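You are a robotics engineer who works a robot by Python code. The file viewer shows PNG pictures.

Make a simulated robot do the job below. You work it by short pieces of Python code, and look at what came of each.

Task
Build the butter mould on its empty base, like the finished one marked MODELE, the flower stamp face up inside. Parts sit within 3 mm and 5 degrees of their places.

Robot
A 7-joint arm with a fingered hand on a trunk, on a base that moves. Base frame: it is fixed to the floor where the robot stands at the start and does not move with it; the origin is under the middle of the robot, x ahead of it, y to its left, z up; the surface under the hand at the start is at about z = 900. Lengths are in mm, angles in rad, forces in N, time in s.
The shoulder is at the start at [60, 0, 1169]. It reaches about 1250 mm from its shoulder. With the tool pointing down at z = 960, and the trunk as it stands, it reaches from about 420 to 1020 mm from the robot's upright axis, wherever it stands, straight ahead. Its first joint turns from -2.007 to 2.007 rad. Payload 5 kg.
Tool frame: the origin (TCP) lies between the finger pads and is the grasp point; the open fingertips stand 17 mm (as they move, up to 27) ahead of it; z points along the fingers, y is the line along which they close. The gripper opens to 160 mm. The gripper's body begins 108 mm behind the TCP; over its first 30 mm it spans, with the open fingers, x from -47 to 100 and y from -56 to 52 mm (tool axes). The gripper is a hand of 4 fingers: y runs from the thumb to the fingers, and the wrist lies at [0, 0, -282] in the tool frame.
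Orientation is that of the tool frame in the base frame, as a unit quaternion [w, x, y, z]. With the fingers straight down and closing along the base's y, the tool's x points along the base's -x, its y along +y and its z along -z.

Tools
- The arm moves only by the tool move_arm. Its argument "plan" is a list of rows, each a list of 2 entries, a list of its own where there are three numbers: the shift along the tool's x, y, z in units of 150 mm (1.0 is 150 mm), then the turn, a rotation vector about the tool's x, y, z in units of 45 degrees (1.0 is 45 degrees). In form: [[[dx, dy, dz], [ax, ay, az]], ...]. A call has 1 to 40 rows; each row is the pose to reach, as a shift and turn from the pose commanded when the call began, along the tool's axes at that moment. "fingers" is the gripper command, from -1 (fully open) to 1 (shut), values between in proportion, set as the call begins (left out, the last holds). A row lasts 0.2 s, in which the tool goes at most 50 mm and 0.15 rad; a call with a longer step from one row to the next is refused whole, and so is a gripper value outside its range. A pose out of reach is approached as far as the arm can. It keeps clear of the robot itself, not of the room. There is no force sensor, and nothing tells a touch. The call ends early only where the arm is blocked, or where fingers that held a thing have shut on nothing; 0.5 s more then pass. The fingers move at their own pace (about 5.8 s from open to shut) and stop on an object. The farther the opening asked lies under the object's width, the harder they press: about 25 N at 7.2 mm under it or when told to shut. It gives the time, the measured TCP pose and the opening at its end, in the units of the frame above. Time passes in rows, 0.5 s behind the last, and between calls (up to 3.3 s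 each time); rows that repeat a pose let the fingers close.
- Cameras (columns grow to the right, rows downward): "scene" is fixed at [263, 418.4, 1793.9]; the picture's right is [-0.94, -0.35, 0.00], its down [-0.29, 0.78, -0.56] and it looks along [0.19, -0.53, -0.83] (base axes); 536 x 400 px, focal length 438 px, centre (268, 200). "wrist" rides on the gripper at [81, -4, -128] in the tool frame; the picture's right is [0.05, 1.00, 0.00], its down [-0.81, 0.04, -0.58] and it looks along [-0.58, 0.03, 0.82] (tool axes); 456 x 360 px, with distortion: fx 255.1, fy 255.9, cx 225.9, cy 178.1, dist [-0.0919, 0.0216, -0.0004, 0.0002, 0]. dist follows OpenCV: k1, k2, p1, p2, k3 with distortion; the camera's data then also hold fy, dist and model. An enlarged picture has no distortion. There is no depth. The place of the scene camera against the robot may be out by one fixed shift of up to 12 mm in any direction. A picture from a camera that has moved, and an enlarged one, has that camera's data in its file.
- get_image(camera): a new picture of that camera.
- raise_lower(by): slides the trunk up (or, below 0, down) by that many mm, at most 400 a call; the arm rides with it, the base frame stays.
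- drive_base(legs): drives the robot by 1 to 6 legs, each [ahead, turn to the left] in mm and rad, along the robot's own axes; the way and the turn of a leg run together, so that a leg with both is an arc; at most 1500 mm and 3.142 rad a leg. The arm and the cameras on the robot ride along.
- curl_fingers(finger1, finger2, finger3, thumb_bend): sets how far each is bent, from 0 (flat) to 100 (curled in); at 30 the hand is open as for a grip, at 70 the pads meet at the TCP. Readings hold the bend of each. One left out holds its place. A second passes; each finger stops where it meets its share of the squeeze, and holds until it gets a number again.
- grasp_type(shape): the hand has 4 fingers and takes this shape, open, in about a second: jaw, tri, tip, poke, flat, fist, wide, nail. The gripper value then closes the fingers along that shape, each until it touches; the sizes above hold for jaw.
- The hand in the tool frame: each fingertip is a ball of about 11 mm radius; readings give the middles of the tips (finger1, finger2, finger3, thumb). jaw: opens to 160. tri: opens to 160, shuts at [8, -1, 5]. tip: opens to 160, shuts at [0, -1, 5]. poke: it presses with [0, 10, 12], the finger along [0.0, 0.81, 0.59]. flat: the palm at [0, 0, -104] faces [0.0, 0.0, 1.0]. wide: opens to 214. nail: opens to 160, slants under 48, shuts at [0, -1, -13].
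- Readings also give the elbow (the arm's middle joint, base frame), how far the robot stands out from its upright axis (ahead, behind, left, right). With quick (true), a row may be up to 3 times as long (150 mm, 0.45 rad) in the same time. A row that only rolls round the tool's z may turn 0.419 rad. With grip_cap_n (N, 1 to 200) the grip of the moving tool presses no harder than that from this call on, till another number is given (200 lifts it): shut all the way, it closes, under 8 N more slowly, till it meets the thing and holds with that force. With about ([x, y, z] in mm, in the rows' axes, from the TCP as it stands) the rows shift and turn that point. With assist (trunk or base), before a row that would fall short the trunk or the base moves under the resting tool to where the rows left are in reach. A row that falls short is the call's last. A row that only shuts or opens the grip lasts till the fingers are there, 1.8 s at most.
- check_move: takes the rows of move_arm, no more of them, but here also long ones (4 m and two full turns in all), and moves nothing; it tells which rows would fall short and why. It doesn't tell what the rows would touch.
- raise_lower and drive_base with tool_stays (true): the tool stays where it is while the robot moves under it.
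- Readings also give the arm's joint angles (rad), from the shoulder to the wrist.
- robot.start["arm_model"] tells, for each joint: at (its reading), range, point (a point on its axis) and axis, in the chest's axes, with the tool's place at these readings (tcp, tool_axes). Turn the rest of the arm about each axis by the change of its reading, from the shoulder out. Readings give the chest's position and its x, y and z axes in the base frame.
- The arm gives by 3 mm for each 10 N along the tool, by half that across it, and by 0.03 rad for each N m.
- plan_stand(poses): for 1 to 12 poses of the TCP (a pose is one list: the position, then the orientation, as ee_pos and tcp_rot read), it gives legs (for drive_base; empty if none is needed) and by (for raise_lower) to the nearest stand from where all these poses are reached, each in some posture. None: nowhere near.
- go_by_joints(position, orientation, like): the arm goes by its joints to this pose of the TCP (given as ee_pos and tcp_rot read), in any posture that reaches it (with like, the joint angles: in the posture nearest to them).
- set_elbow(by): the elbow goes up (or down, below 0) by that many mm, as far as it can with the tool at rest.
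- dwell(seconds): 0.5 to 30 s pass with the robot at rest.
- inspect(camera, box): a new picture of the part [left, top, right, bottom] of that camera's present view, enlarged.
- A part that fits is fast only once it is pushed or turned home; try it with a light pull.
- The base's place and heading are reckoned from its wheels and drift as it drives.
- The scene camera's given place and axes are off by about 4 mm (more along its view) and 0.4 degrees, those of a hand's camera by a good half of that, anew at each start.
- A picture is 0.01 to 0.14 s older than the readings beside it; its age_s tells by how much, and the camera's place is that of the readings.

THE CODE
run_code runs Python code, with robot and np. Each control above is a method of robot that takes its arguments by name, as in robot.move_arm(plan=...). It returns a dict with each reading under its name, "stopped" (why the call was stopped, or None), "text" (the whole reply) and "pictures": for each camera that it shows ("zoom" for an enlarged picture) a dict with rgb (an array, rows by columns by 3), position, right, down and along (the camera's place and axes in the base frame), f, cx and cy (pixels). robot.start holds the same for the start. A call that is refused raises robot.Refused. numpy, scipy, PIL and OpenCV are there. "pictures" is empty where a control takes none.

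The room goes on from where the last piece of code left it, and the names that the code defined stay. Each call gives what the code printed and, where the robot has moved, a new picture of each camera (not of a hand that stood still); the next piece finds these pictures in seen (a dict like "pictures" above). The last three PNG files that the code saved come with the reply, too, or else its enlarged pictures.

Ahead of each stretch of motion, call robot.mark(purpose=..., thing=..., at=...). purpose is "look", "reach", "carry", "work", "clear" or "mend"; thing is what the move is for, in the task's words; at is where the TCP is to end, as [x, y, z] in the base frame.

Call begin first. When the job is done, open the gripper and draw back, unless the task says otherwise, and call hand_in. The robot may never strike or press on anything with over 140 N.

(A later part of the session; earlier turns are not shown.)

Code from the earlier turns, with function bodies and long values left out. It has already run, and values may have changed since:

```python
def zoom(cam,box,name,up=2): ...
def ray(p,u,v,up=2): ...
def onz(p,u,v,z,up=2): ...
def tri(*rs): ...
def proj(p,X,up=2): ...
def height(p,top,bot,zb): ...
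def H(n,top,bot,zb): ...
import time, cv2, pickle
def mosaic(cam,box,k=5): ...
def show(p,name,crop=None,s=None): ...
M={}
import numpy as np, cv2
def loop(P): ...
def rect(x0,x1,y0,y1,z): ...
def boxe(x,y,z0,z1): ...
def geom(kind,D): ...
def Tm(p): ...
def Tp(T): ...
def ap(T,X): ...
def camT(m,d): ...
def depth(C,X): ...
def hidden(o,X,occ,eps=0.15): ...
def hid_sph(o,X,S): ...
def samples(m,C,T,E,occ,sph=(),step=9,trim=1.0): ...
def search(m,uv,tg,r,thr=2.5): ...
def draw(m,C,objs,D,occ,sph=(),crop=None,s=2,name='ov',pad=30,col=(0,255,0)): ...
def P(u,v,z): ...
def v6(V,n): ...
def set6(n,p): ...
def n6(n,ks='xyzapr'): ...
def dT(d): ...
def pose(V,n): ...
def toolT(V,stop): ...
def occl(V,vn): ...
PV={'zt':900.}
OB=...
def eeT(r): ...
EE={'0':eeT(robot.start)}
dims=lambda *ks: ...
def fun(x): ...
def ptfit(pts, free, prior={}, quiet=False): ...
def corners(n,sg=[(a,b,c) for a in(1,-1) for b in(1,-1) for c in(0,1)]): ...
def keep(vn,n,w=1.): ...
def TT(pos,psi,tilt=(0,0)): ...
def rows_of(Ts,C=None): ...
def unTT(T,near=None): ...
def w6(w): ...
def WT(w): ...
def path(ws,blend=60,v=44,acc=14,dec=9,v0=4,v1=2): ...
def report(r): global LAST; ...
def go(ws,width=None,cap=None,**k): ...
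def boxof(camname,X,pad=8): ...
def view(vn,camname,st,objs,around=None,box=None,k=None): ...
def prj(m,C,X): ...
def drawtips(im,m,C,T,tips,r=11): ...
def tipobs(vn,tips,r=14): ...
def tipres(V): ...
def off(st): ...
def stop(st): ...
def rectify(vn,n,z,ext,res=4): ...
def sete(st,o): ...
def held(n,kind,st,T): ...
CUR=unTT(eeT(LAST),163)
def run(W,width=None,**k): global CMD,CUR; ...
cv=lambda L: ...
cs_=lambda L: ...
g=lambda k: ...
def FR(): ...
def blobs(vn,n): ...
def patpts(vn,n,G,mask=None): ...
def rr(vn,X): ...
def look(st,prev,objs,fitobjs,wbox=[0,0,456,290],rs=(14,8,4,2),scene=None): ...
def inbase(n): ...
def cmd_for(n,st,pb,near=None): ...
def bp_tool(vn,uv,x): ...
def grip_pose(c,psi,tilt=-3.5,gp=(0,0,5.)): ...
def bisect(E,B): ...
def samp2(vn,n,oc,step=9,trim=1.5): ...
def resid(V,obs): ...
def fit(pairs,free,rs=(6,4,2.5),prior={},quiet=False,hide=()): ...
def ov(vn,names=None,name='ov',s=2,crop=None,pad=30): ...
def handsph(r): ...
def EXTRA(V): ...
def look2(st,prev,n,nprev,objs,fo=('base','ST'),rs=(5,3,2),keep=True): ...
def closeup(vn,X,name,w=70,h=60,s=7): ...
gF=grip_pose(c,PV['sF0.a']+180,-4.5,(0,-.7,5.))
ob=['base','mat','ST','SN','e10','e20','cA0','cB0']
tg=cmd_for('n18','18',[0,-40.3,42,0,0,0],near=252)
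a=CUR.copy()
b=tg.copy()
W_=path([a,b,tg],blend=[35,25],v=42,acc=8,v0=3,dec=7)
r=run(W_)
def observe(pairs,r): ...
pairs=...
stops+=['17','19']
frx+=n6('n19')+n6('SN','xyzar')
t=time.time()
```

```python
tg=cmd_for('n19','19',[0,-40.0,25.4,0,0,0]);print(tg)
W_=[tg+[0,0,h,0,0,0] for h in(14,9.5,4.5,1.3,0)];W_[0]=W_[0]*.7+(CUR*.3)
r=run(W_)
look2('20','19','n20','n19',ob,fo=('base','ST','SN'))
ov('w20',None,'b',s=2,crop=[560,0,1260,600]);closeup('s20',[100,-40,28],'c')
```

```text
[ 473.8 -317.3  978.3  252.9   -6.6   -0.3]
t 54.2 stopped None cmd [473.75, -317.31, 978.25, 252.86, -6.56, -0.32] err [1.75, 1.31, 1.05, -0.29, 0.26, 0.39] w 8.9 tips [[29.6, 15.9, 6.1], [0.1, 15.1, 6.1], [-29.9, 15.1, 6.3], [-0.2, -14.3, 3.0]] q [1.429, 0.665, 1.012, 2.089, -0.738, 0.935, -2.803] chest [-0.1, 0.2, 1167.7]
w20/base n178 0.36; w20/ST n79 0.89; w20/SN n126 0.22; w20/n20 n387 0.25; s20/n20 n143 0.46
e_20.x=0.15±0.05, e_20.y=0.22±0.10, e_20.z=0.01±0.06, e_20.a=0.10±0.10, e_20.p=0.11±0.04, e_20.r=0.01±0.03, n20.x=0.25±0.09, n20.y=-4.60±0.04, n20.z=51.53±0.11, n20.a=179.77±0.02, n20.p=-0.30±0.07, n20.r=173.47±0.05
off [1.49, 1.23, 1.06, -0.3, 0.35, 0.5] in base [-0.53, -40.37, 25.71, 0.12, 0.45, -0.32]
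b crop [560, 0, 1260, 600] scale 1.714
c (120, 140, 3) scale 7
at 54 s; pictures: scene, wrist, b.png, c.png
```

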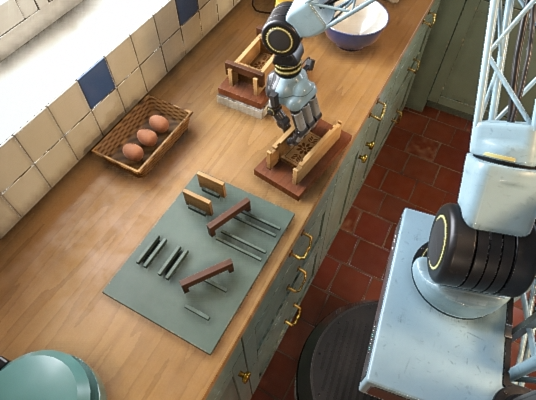

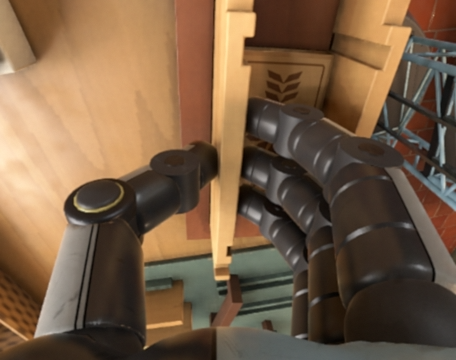

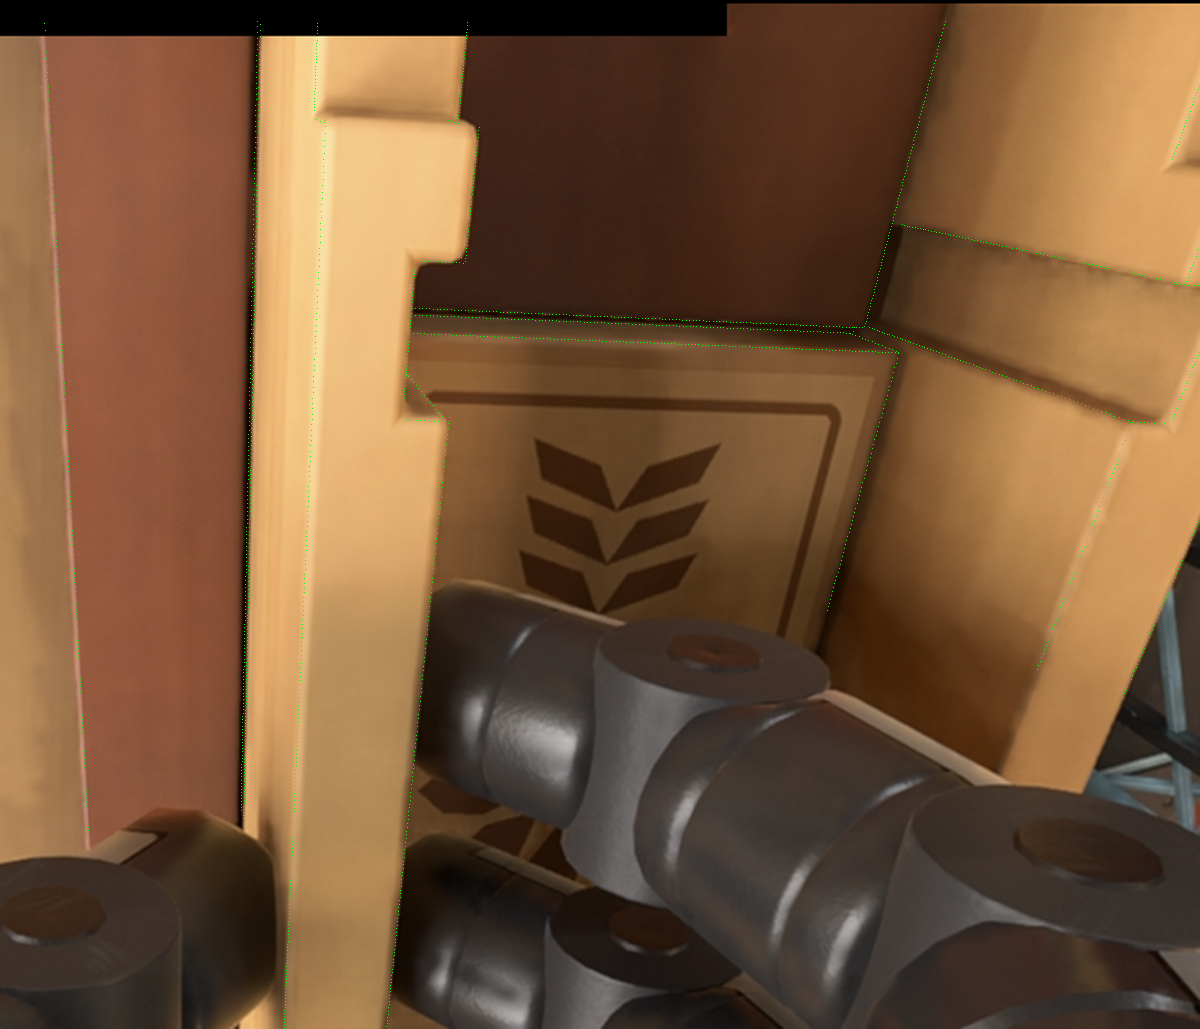

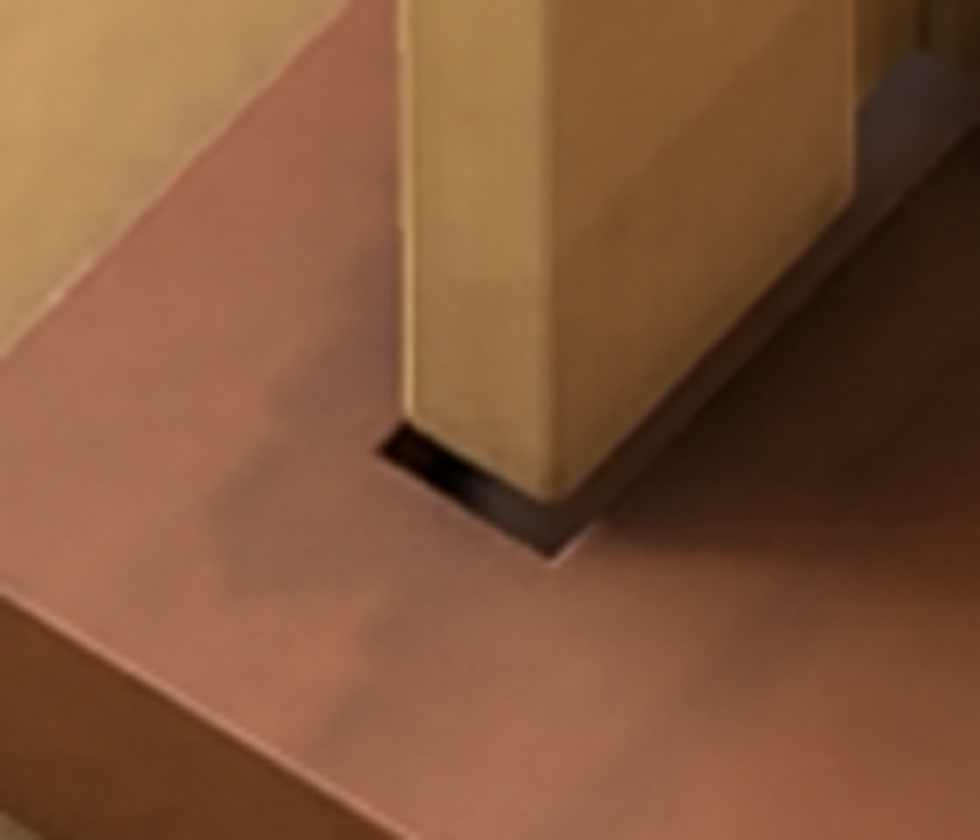

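```python
tg=cmd_for('n20','20',[0,-40.1,17.5,0,0,0]);print(tg)
r=run([tg+[0,0,h,0,0,0] for h in(7.6,6.6,4.5,1.8,0)])
look2('21','20','n21','n20',ob,fo=('base','ST','SN'))
ov('s21',['base','n21','ST','SN'],'a',s=2);closeup('s21',[100,-40,28],'c')
```

```text
[ 473.8 -317.2  970.   252.8   -6.9   -0.8]
t 55.6 stopped None cmd [473.81, -317.2, 970.03, 252.77, -6.89, -0.77] err [0.79, 1.3, -0.03, -0.13, 0.07, 0.17] w 8.9 tips [[29.6, 15.9, 6.1], [0.1, 15.1, 6.1], [-29.9, 15.1, 6.3], [-0.2, -14.3, 3.0]] q [1.422, 0.684, 1.002, 2.084, -0.742, 0.935, -2.805] chest [-0.1, 0.1, 1167.8]
w21/base n190 0.34; w21/ST n80 0.86; w21/SN n171 0.42; w21/n21 n376 0.21; s21/n21 n130 0.70
e_21.x=-0.04±0.05, e_21.y=-0.72±0.09, e_21.z=-1.52±0.06, e_21.a=0.03±0.10, e_21.p=0.11±0.03, e_21.r=0.06±0.03, n21.x=0.26±0.09, n21.y=-4.57±0.04, n21.z=51.68±0.12, n21.a=179.80±0.02, n21.p=-0.37±0.07, n21.r=173.49±0.05
off [1.64, 1.05, 1.39, -0.18, 0.1, 0.29] in base [0.05, -40.02, 17.7, 0.08, -0.14, 0.28]
a crop [43, 106, 693, 656] scale 1.846
c (120, 140, 3) scale 7
at 56 s; pictures: scene, wrist, a.png, c.png
```

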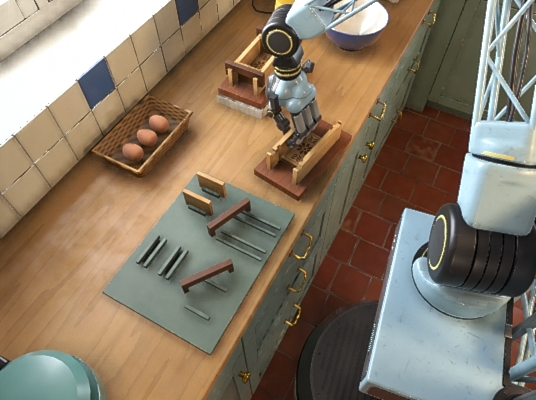

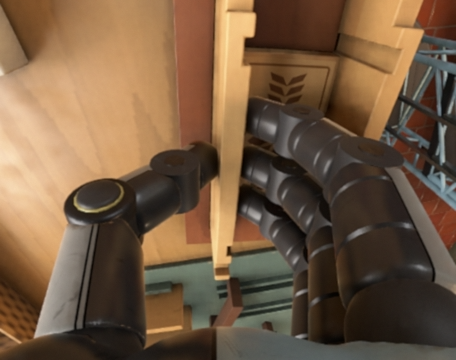

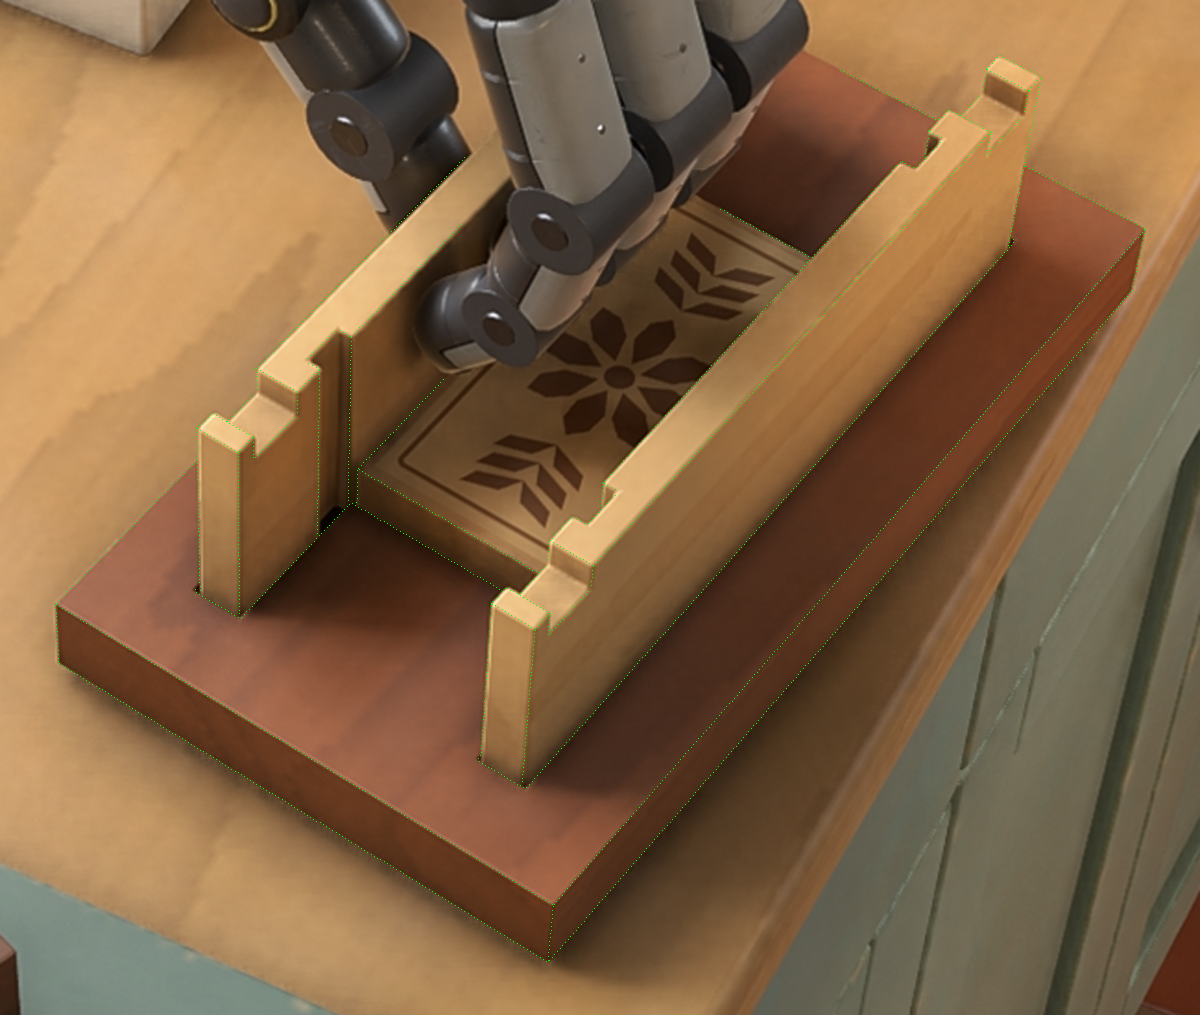

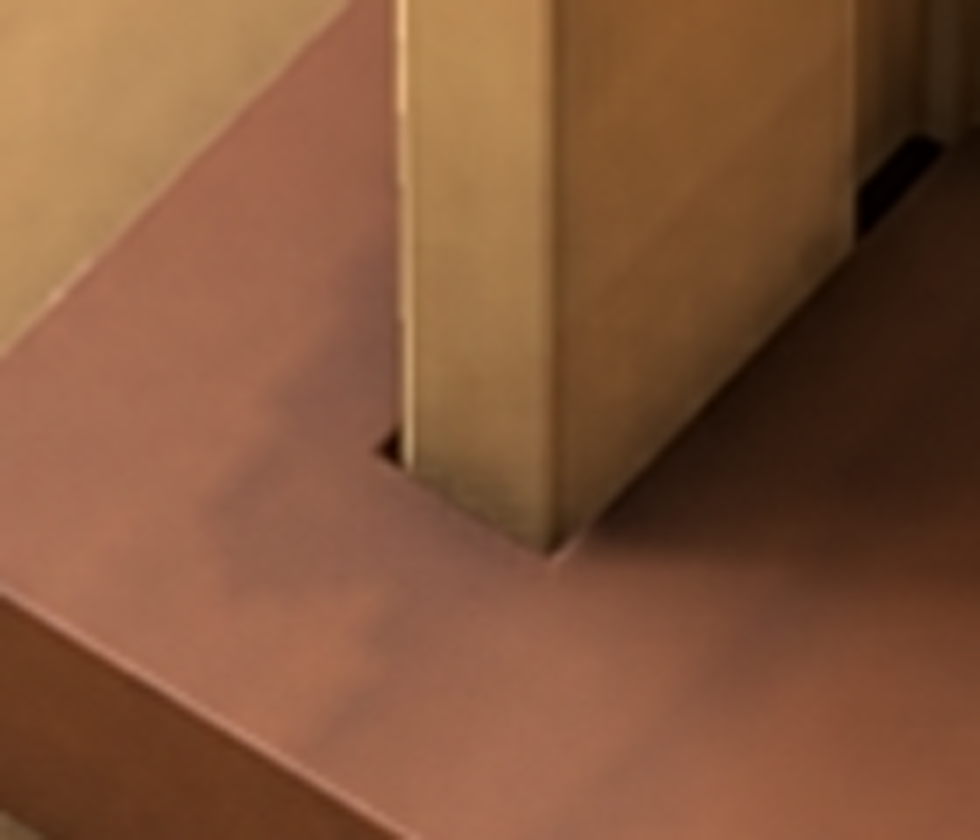

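```python
tg=cmd_for('n21','21',[0,-40.25,15.2,0,0,0.2])
robot.mark(purpose='work',thing='second long side of the butter mould',at=tg[:3].round().tolist())
r=run([tg+[0,0,1,0,0,0],tg])
robot.mark(purpose='clear',thing='second long side of the butter mould',at=[485,-300,1040])
r=run([CUR+[0,0,.8,0,0,0]]*2,width=26)
a=CUR.copy();a[2]=1025
r=go([a,[487,-297,1045,245,-5.5,0]],blend=18,v0=6,acc=8,v1=8)
r=robot.grasp_type(shape='tip');report(r)
OB['SF']=('side','base');set6('SF',[0,-40,16.4,0,0,0])
ob=['base','mat','ST','SN','SF','cA0','cB0']
stop('22');view('s22','scene','22',ob,around=['base','SN','SF'])
ov('s22',['base','SN','SF','ST'],'a',s=2)
```

```text
t 56.2 stopped None cmd [473.99, -317.18, 967.54, 252.69, -6.81, -0.64] err [2.01, 1.28, 2.76, -0.05, -0.08, 0.13] w 9.0 tips [[29.6, 15.9, 6.1], [0.1, 15.1, 6.1], [-29.9, 15.1, 6.3], [-0.2, -14.3, 3.0]] q [1.421, 0.684, 1.0, 2.084, -0.745, 0.935, -2.803] chest [-0.3, 0.3, 1167.8]
t 57.8 stopped None cmd [473.99, -317.18, 968.34, 252.69, -6.81, -0.64] err [0.91, 0.78, 0.26, -0.05, -0.01, 0.04] w 26.1 tips [[30.3, 23.0, 5.1], [0.0, 22.7, 5.9], [-29.8, 22.3, 6.0], [0.7, -25.7, 3.4]] q [1.421, 0.686, 0.998, 2.084, -0.745, 0.934, -2.803] chest [-0.1, 0.1, 1167.7]
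7 rows
t 59.6 stopped None cmd [487.0, -297.0, 1045.0, 245.0, -5.5, 0.0] err [2.2, 0.8, 0.7, 0.06, 0.16, 0.27] w 26.1 tips [[30.3, 23.0, 5.1], [0.0, 22.7, 5.9], [-29.8, 22.3, 6.0], [0.7, -25.7, 3.4]] q [1.463, 0.555, 1.091, 2.061, -0.592, 0.997, -2.745] chest [0.0, 0.4, 1167.7]
t 60.5 stopped None cmd [487.0, -297.0, 1045.0, 245.0, -5.5, 0.0] err [1.9, 0.3, 0.5, 0.06, 0.07, 0.21] w 159.8 tips [[29.8, 120.3, -11.6], [-0.6, 88.3, 7.8], [-30.0, 123.5, -12.9], [-0.3, -88.0, 5.6]] q [1.463, 0.555, 1.091, 2.061, -0.592, 0.998, -2.747] chest [-0.1, 0.2, 1167.8]
a crop [43, 107, 693, 650] scale 1.846
at 60 s; pictures: scene, wrist, a.png
```

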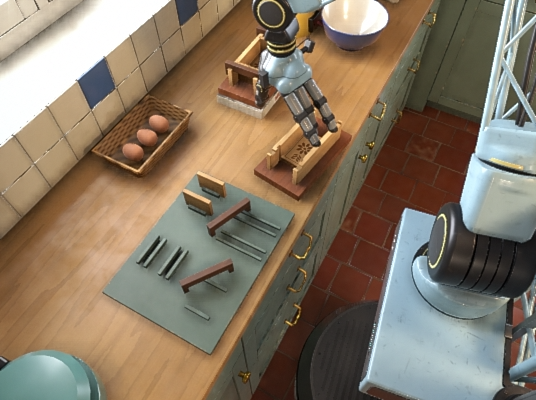

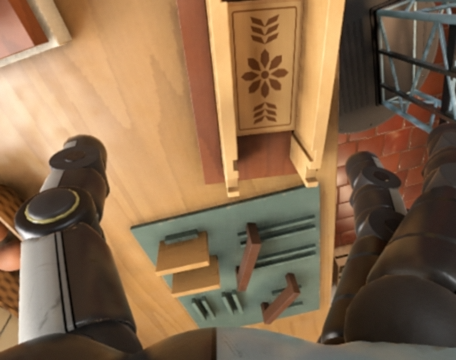

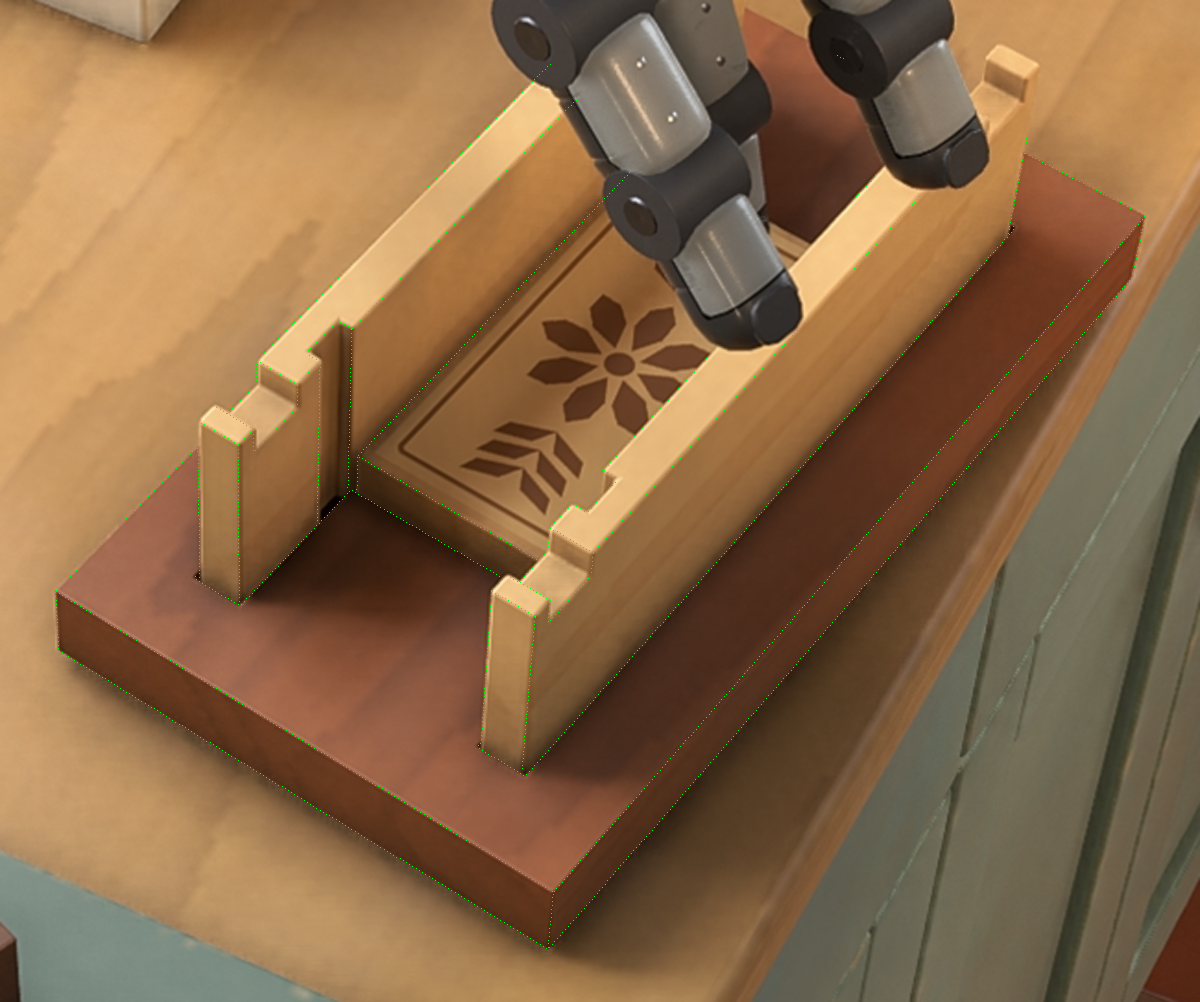

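```python
sete('22',np.array([1.5,1.3,.8,.06,.07,.21]))
view('w22','wrist','22',ob+['e10','e20'],box=[120,0,360,330],k=4)
fit([('w22',['base','ST','SN','mat'])],n6('e_22'),rs=(10,5,2))
fit([('w22',['base','ST','SN','SF','mat']),('s22',['SN','SF'])],n6('e_22')+n6('SF','xyzar')+n6('SN','xyzar'),rs=(6,3,2))
def tops():
    for n in('SN','SF'):
        T=Tm(v6(PV,n));print(n,np.round(ap(T,np.array([[s*65.65,0,PV['side.H']] for s in(1,-1)])),2).tolist())
tops();ov('w22',['base','SN','SF','ST'],'a',s=1.5)
o=np.array([1.4,1.6,.3,0,0,0])
c=ap(pose(PV,'e10'),np.array([0,0,PV['end.H']-14]))
gE=grip_pose(c,PV['e10.a']+180,-4.5,(0,0,5.));tg=gE-o+[0,0,42,0,0,0]
robot.mark(purpose='reach',thing='end board of the butter mould',at=gE[:3].round().tolist())
b=tg.copy();b[2]=1040
r=go([b,tg],width=24,blend=42,v=17,acc=5,v0=4,dec=4)
stop('23');sete('23',o)
view('w23','wrist','23',ob+['e10','e20'],box=[0,0,456,300])
fit([('w23',['mat','e10','e20','cA0'])],n6('e_23'),rs=(10,5,2));print(np.round(off('23'),2).tolist())
ov('w23',None,'b',s=1)
```

```text
w22/base n246 0.40; w22/ST n107 0.89; w22/SN n260 0.87; w22/mat n307 0.30
e_22.x=-0.25±0.05, e_22.y=0.56±0.07, e_22.z=-1.19±0.07, e_22.a=-0.11±0.03, e_22.p=0.03±0.01, e_22.r=0.05±0.01
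w22/base n257 0.25; w22/ST n109 0.49; w22/SN n244 0.31; w22/SF n250 0.10; w22/mat n302 0.22; s22/SN n129 0.54; s22/SF n143 0.53
e_22.x=-0.20±0.05, e_22.y=0.73±0.07, e_22.z=-1.40±0.08, e_22.a=-0.07±0.03, e_22.p=0.05±0.02, e_22.r=0.06±0.01, SF.x=-0.03±0.10, SF.y=-40.10±0.04, SF.z=16.77±0.14, SF.a=0.14±0.02, SF.r=-0.04±0.05, SN.x=-0.03±0.10, SN.y=39.96±0.20, SN.z=16.86±0.10, SN.a=179.89±0.03, SN.r=-0.16±0.19
SN [[-65.68, 39.92, 79.14], [65.62, 39.66, 79.14]]
SF [[65.62, -39.89, 79.05], [-65.68, -40.21, 79.05]]
a crop [223, 0, 992, 863] scale 1.39
30 rows
t 66.8 stopped None cmd [622.84, -60.1, 996.26, 171.51, -4.5, 0.0] err [1.36, 1.6, 0.04, 0.11, -0.09, 0.11] w 24.4 tips [[29.6, 124.4, -14.5], [-0.5, 22.3, 6.4], [-29.1, 124.9, -14.4], [0.3, -25.4, 3.5]] q [0.726, 0.52, 0.721, 2.037, -0.387, 0.733, -1.208] chest [-0.1, 0.2, 1167.8]
w23/mat n105 0.10; w23/e10 n111 0.22; w23/e20 n84 0.51; w23/cA0 n100 0.14
e_23.x=0.35±0.06, e_23.y=-0.58±0.06, e_23.z=-0.22±0.08, e_23.a=0.03±0.04, e_23.p=0.02±0.06, e_23.r=0.03±0.03
[0.93, 1.06, 0.22, 0.09, -0.06, 0.13]
b crop [0, 0, 1502, 634] scale 0.799
at 67 s; pictures: scene, wrist, a.png, b.png
```

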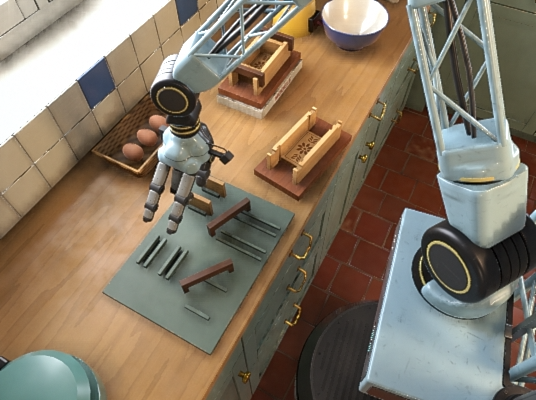

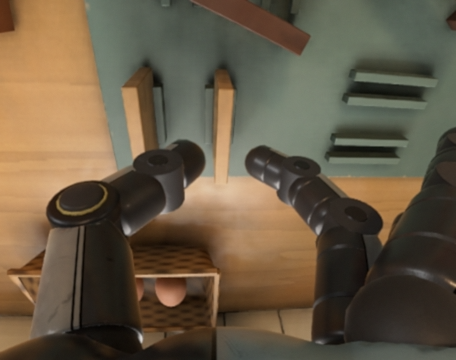

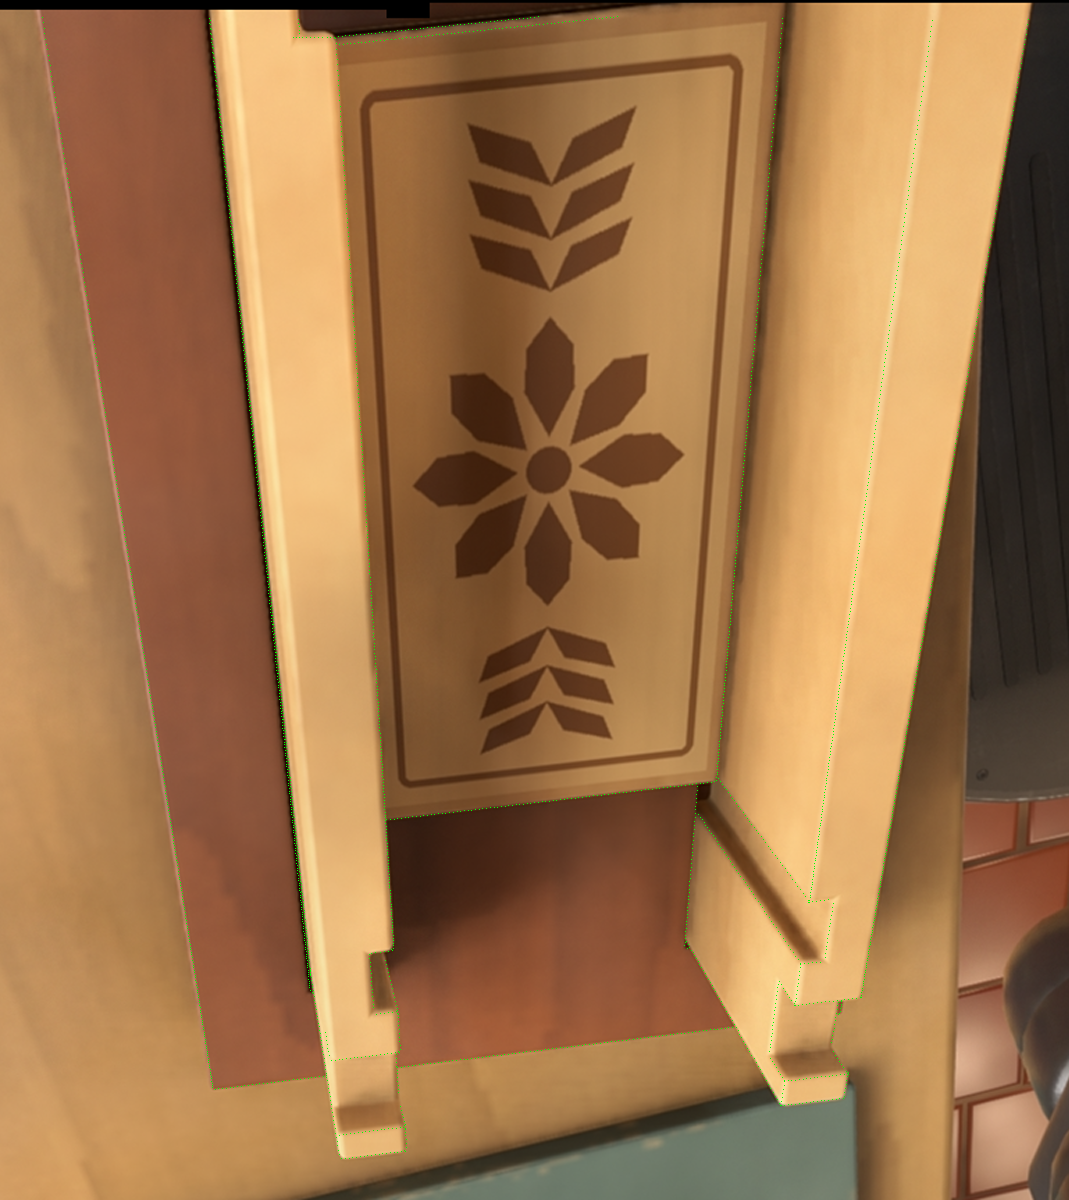

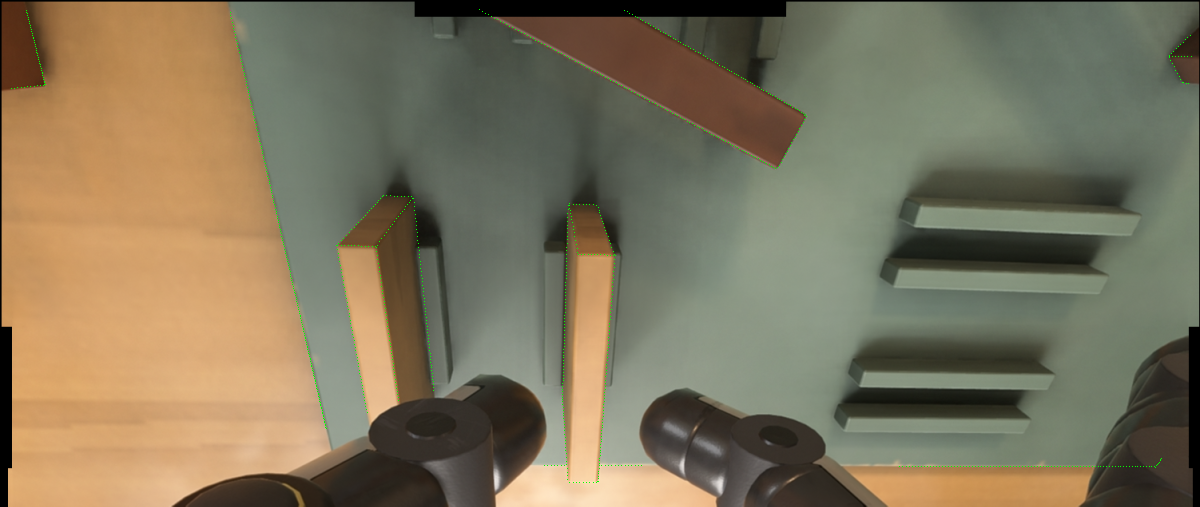

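```python
tg=gE+[0,0,1,0,0,0]-off('23')
r=go([tg],width=19,v=15,dec=4,acc=6)
r=run([CUR.copy()]*2,width=0,grip_cap_n=14)
stop('24');sete('24',off('23'))
held('n24','end','24',np.linalg.inv(toolT(PV,'24'))@pose(PV,'e10'))
look('24','23',ob+['e20','n24'],['mat','cA0','e20'],rs=(6,3,2),wbox=[0,0,456,300],scene=['n24','e20'])
fit([('w24',['n24'])],n6('n24'),rs=(14,8,4,2),prior={k:(PV[k],.5) for k in n6('n24','xzp')})
print(np.round(Tp(pose(PV,'n24')),2),Tp(pose(PV,'e10')))
ov('w24',None,'a',s=1.5)
```

```text
6 rows
t 68.2 stopped None cmd [623.32, -59.57, 955.35, 171.43, -4.44, -0.13] err [0.78, 0.97, 1.25, 0.2, 0.05, -0.24] w 19.5 tips [[29.6, 124.4, -14.5], [1.0, 19.1, 5.7], [-29.1, 124.9, -14.4], [0.2, -21.5, 4.4]] q [0.691, 0.578, 0.679, 2.059, -0.463, 0.653, -1.147] chest [0.0, 0.3, 1167.9]
t 69.9 stopped None cmd [623.32, -59.57, 955.35, 171.43, -4.44, -0.13] err [0.78, 0.87, 1.05, 0.2, 0.05, -0.24] w 5.9 tips [[30.5, 108.1, -0.6], [-0.3, 12.9, 6.4], [-31.3, 105.9, -1.1], [-0.6, -14.3, 4.0]] q [0.691, 0.578, 0.679, 2.059, -0.464, 0.653, -1.147] chest [-0.1, 0.3, 1167.9]
w24/mat n70 0.07; w24/cA0 n127 0.10; w24/e20 n90 0.32
e_24.x=-0.42±0.02, e_24.y=0.30±0.04, e_24.z=0.71±0.07, e_24.a=-0.11±0.04, e_24.p=-0.17±0.05, e_24.r=0.01±0.03
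off [1.25, 1.15, 0.37, 0.18, -0.06, -0.41]
w24/n24 n156 0.21
n24.x=0.69±0.13, n24.y=-3.13±0.07, n24.z=47.68±0.17, n24.a=179.92±0.08, n24.p=-0.17±0.18, n24.r=174.80±0.09
[624.4 -57.8 907.9  -8.3  -0.4  -0.7] [624.3 -58.1 907.3  -8.5   0.    0. ]
a crop [159, 0, 1346, 744] scale 1.011
at 70 s; pictures: scene, wrist, a.png
```

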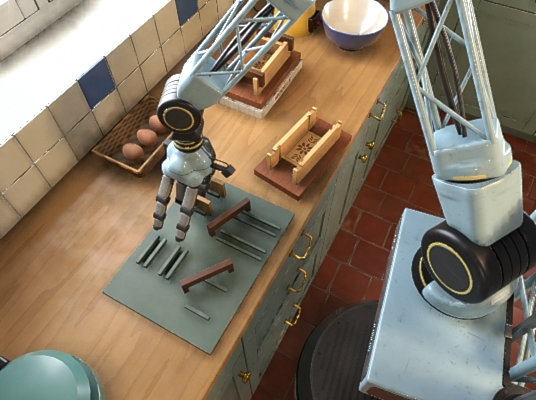

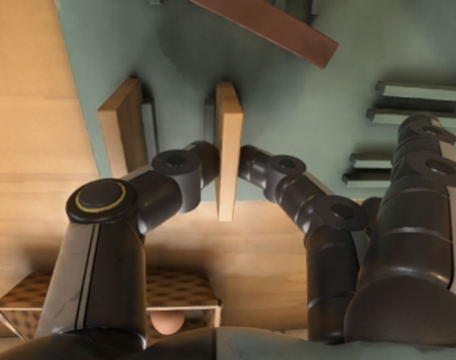

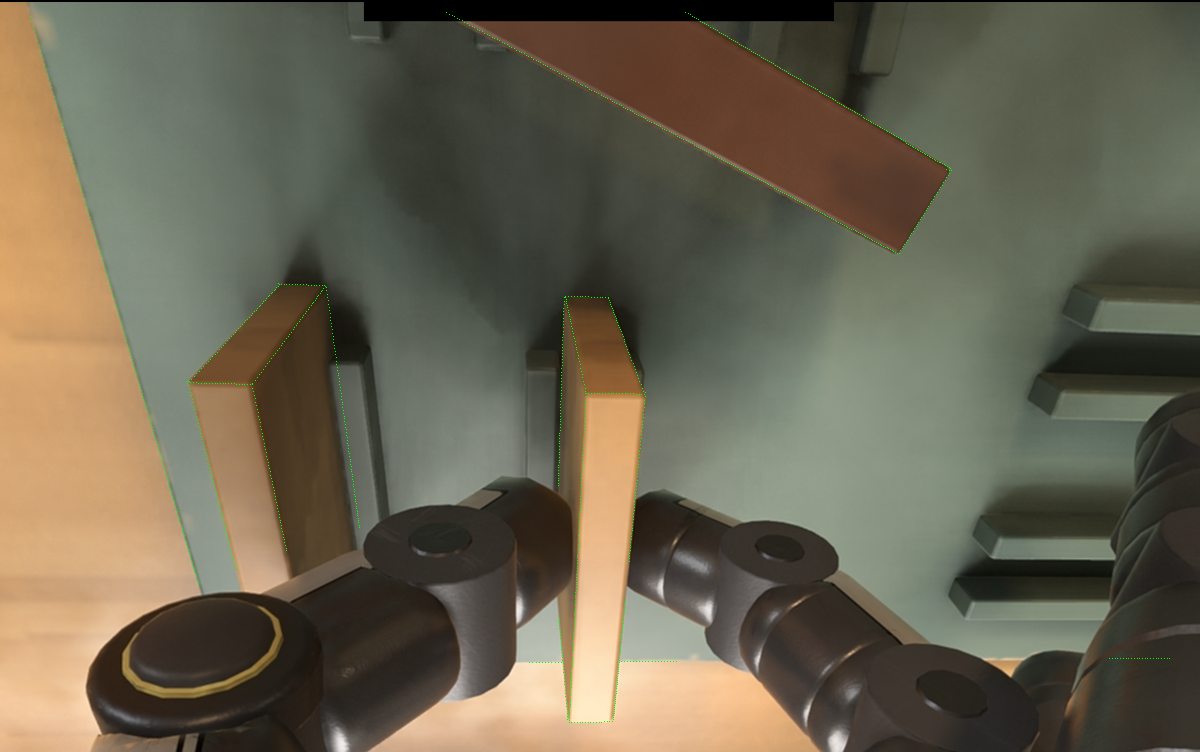

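```python
tg=cmd_for('n24','24',[65.6,-0.1,87,-90,0,0],near=163)+off('24')-np.array([1.2,1.5,.4,0,0,-.1]);print(tg)
robot.mark(purpose='carry',thing='end board of the butter mould',at=(tg[:3]-[0,0,64]).round().tolist())
a=CUR.copy();a[2]=1056;b=tg.copy();b[2]=1060
r=go([a,b,tg],blend=[32,22],v=28,acc=7,v0=3,dec=6)
assert not r['stopped']
def look3(st,prev,n,nprev,objs,fo,rs=(10,5,3,2),sig=None):
    stop(st);o=off(prev).copy();o[3:]=(unTT(EE[st],CUR[3])-CUR)[3:];sete(st,o);held(n,OB[nprev][0],st,Tm(v6(PV,nprev)))
    view('w'+st,'wrist',st,objs+[n],box=[0,0,456,300]);view('s'+st,'scene',st,objs+[n],around=['base','SN','SF',n])
    fit([('w'+st,list(fo))],n6('e_'+st),rs=rs,quiet=True)
    fit([('w'+st,[n])],n6(n),rs=rs,prior={k:(PV[k],1.) for k in n6(n,'xzp')},quiet=True)
    pr={n+'.'+k:(PV[nprev+'.'+k],sig) for k in 'xzp'} if sig else {}
    fit([('w'+st,list(fo)+[n]),('s'+st,[n])],n6('e_'+st)+n6(n),rs=(4,3,2),prior=pr)
    print('off',np.round(off(st),2).tolist(),'in base',inbase(n))
FO=('base','ST','SN','SF')
look3('25','24','n25','n24',ob+['e20'],FO)
ov('s25',['base','n25','SN','SF'],'a',s=2);ov('w25',None,'b',s=1.5)
```

```text
[ 454.3 -243.9 1036.2  162.6   -5.2   -0.1]
18 rows
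t 73.8 stopped None cmd [454.32, -243.87, 1036.25, 162.64, -5.2, -0.07] err [1.98, 1.57, 0.75, 0.09, 0.13, 0.26] w 5.9 tips [[30.6, 100.0, 2.9], [-0.3, 12.9, 6.4], [-29.9, 94.5, 4.9], [-0.6, -14.3, 4.0]] q [1.295, 0.284, 0.778, 2.246, -0.173, 0.721, -1.672] chest [-0.2, 0.3, 1167.7]
w25/base n278 0.27; w25/ST n82 0.21; w25/SN n315 0.48; w25/SF n182 0.50; w25/n25 n150 0.15; s25/n25 n51 0.47
e_25.x=1.02±0.05, e_25.y=-0.49±0.09, e_25.z=0.70±0.10, e_25.a=0.05±0.05, e_25.p=-0.07±0.03, e_25.r=0.07±0.02, n25.x=0.79±0.10, n25.y=-3.18±0.06, n25.z=47.41±0.15, n25.a=179.97±0.07, n25.p=-0.21±0.16, n25.r=174.77±0.08
off [0.88, 1.47, 0.02, 0.03, 0.18, 0.2] in base [65.25, 0.55, 86.89, -90.0, 0.34, -0.21]
a crop [43, 106, 693, 656] scale 1.846
b crop [0, 0, 1390, 745] scale 0.863
at 74 s; pictures: scene, wrist, a.png, b.png
```

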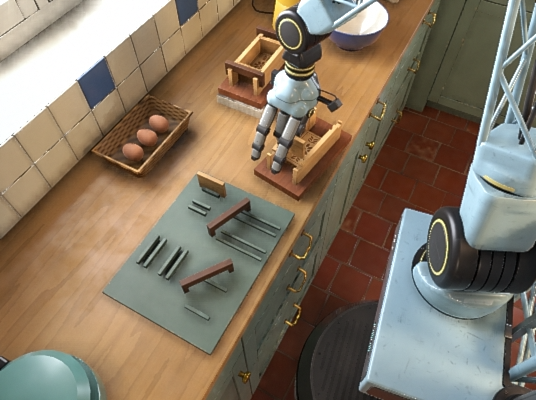

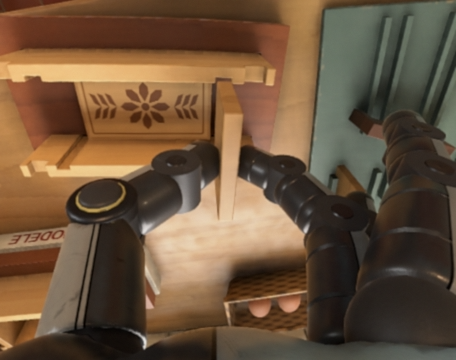

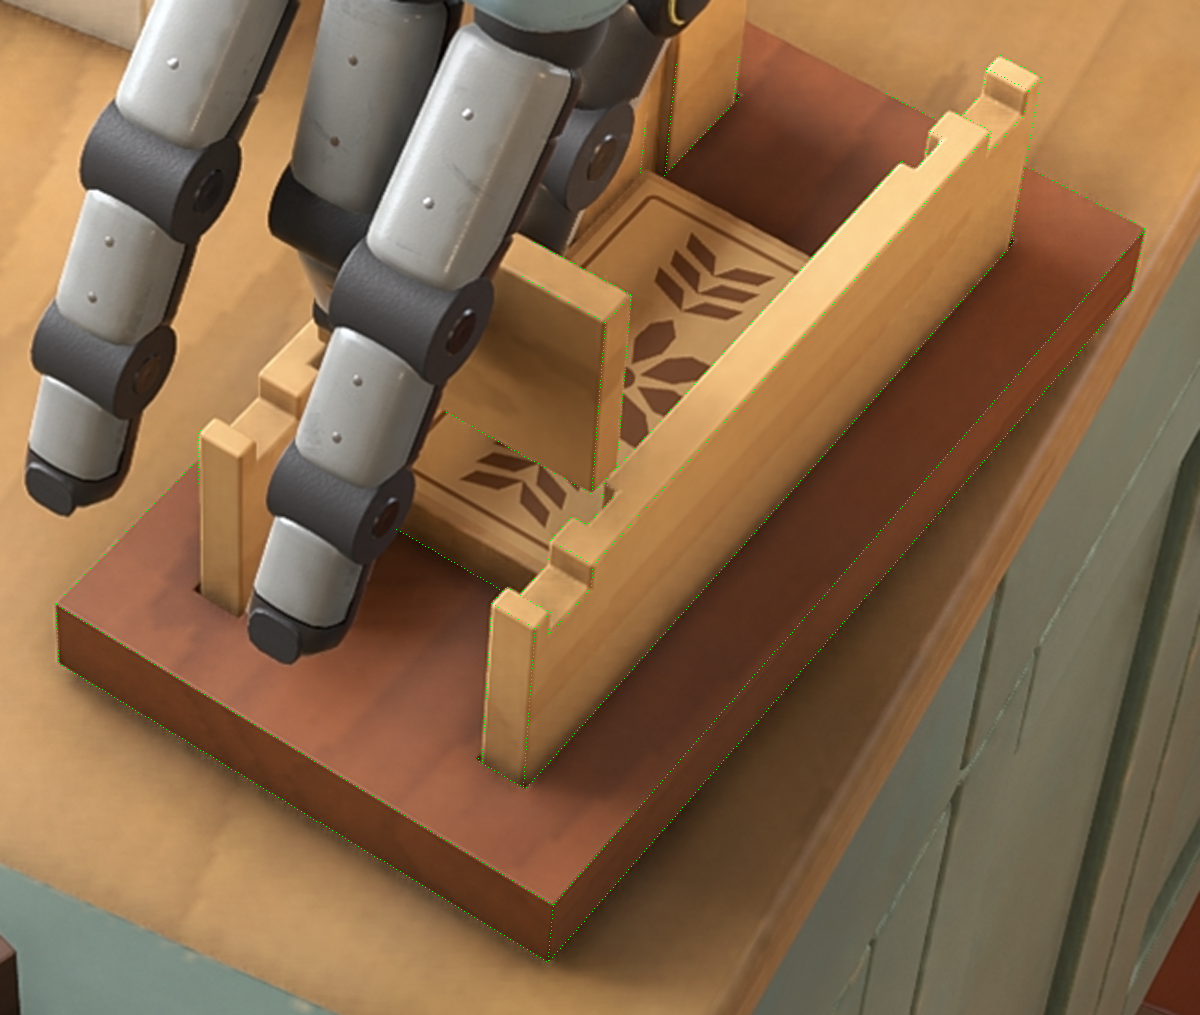

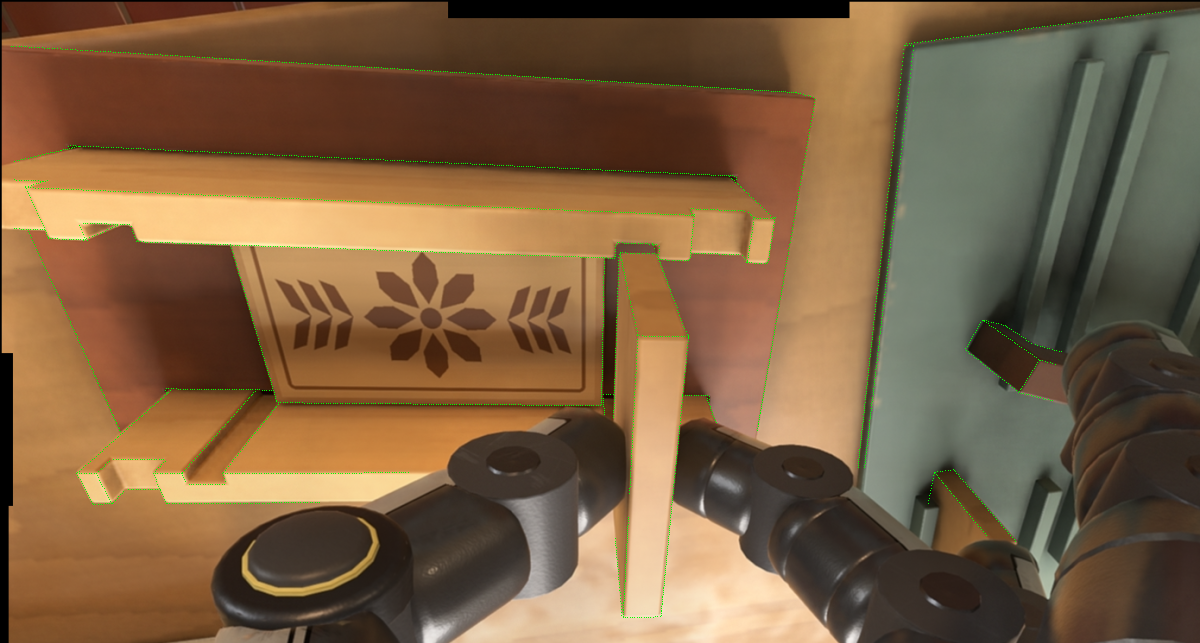

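```python
tg=cmd_for('n25','25',[65.62,-0.1,74.5,-90,0,0]);print(tg)
r=run([tg+[0,0,h,0,0,0] for h in(10,7,5,3,0)])
look3('26','25','n26','n25',ob+['e20'],FO,rs=(6,3,2),sig=.3)
closeup('w26',[65.6,36,79],'a',110,90,4);closeup('s26',[65.6,10,79],'b',110,90,4)
```

```text
[ 454.7 -243.8 1023.9  162.7   -5.4   -0.4]
t 75.3 stopped None cmd [454.74, -243.8, 1023.85, 162.66, -5.41, -0.4] err [-0.14, 1.4, 0.85, 0.19, 0.18, 0.26] w 5.9 tips [[30.6, 100.0, 2.9], [-0.3, 12.9, 6.4], [-29.9, 94.5, 4.9], [-0.6, -14.3, 4.0]] q [1.285, 0.305, 0.766, 2.258, -0.188, 0.688, -1.662] chest [-0.3, 0.3, 1167.7]
w26/base n282 0.24; w26/ST n73 0.18; w26/SN n278 0.39; w26/SF n174 0.65; w26/n26 n140 0.15; s26/n26 n43 0.48
e_26.x=-0.87±0.05, e_26.y=0.51±0.07, e_26.z=0.38±0.10, e_26.a=-0.05±0.04, e_26.p=-0.14±0.02, e_26.r=0.16±0.02, n26.x=0.88±0.15, n26.y=-3.19±0.07, n26.z=47.41±0.14, n26.a=179.95±0.07, n26.p=-0.27±0.16, n26.r=174.76±0.08
off [0.86, 1.66, 0.52, 0.02, 0.13, 0.14] in base [65.83, 0.02, 75.0, -89.99, 0.01, 0.05]
a (180, 220, 3) scale 4
b (180, 220, 3) scale 4
at 75 s; pictures: scene, wrist, a.png, b.png
```

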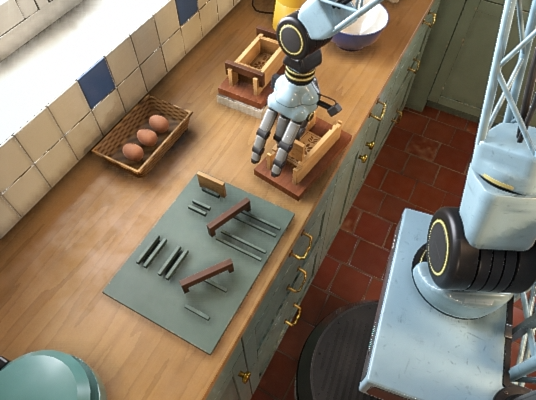

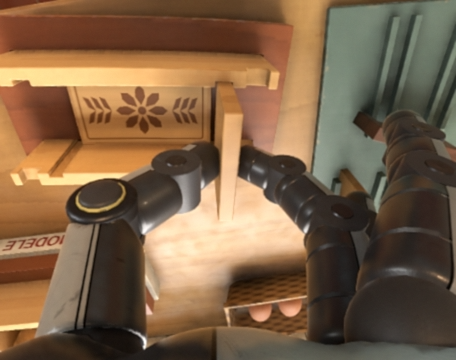

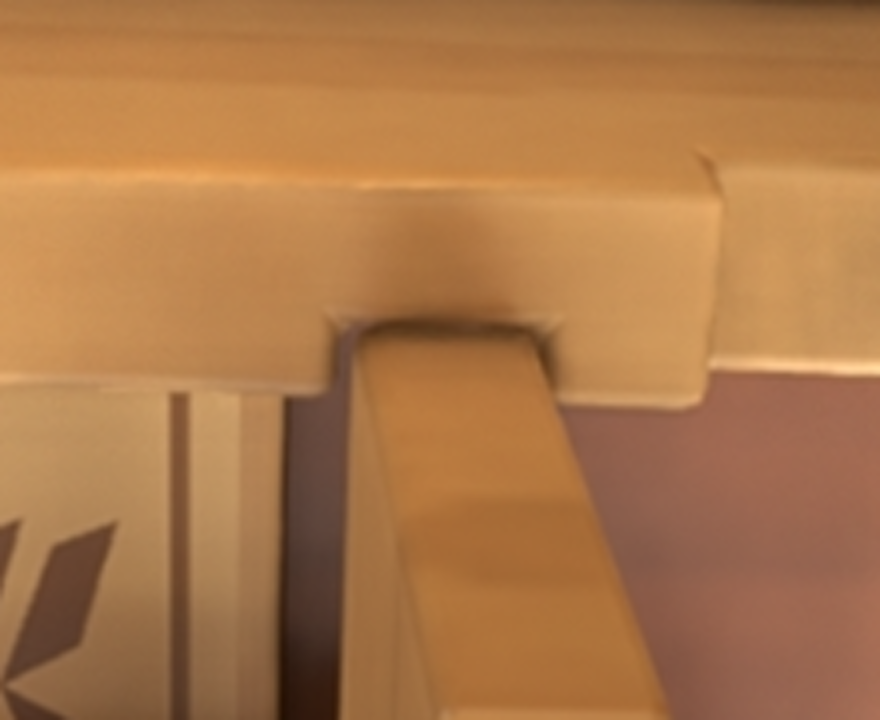

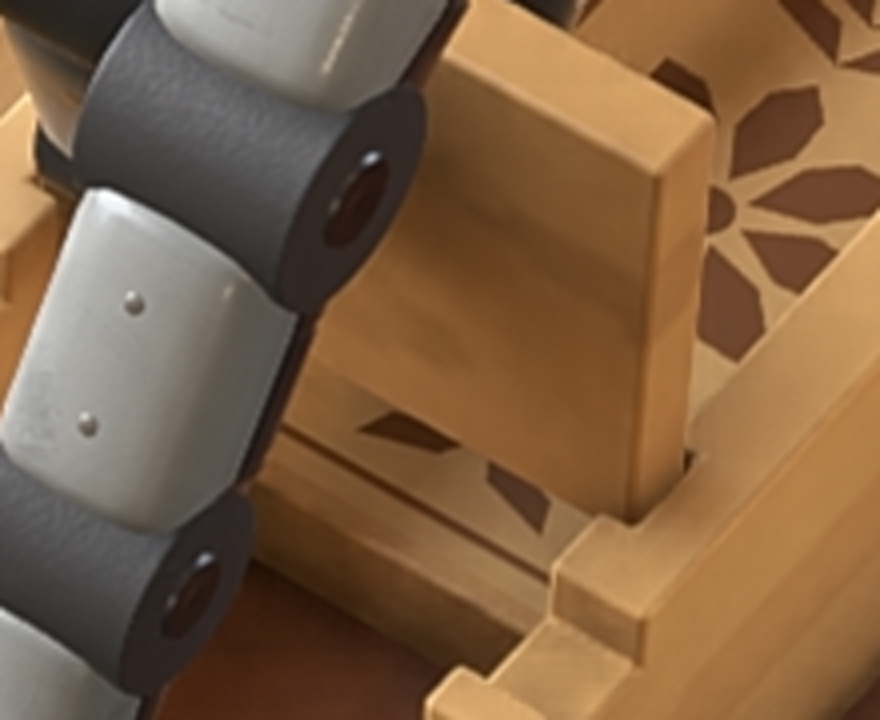

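```python
tg=cmd_for('n26','26',[65.62,-0.1,21.9,-90,0,0]);print(tg)
r=go([tg],v=8,acc=3,v0=3,dec=2.5,v1=1.5)
look3('27','26','n27','n26',ob+['e20'],FO,rs=(6,3,2),sig=.3)
ov('s27',['base','n27','SN','SF'],'a',s=2);ov('w27',None,'b',s=1.5)
```

```text
[ 454.8 -244.   970.8  162.6   -5.4   -0.4]
10 rows
t 77.5 stopped None cmd [454.79, -244.0, 970.76, 162.64, -5.37, -0.41] err [1.91, 0.7, 1.04, 0.2, 0.14, -0.42] w 5.9 tips [[30.6, 100.0, 2.9], [-0.3, 12.9, 6.4], [-29.9, 94.5, 4.9], [-0.6, -14.3, 4.0]] q [1.204, 0.398, 0.682, 2.292, -0.29, 0.565, -1.581] chest [-0.2, 0.2, 1167.7]
w27/base n261 0.43; w27/ST n47 0.16; w27/SN n274 0.38; w27/SF n202 1.00; w27/n27 n102 0.21; s27/n27 n15 0.39
e_27.x=0.26±0.03, e_27.y=0.48±0.03, e_27.z=-0.17±0.07, e_27.a=0.04±0.03, e_27.p=0.09±0.02, e_27.r=0.19±0.02, n27.x=1.05±0.20, n27.y=-3.16±0.14, n27.z=47.43±0.18, n27.a=180.10±0.11, n27.p=-0.43±0.18, n27.r=174.74±0.15
off [1.79, 1.22, 1.25, 0.01, 0.18, -0.32] in base [65.47, -1.34, 22.61, -90.17, -0.29, -0.07]
a crop [73, 107, 693, 656] scale 1.935
b crop [0, 0, 1427, 789] scale 0.841
at 78 s; pictures: scene, wrist, a.png, b.png
```

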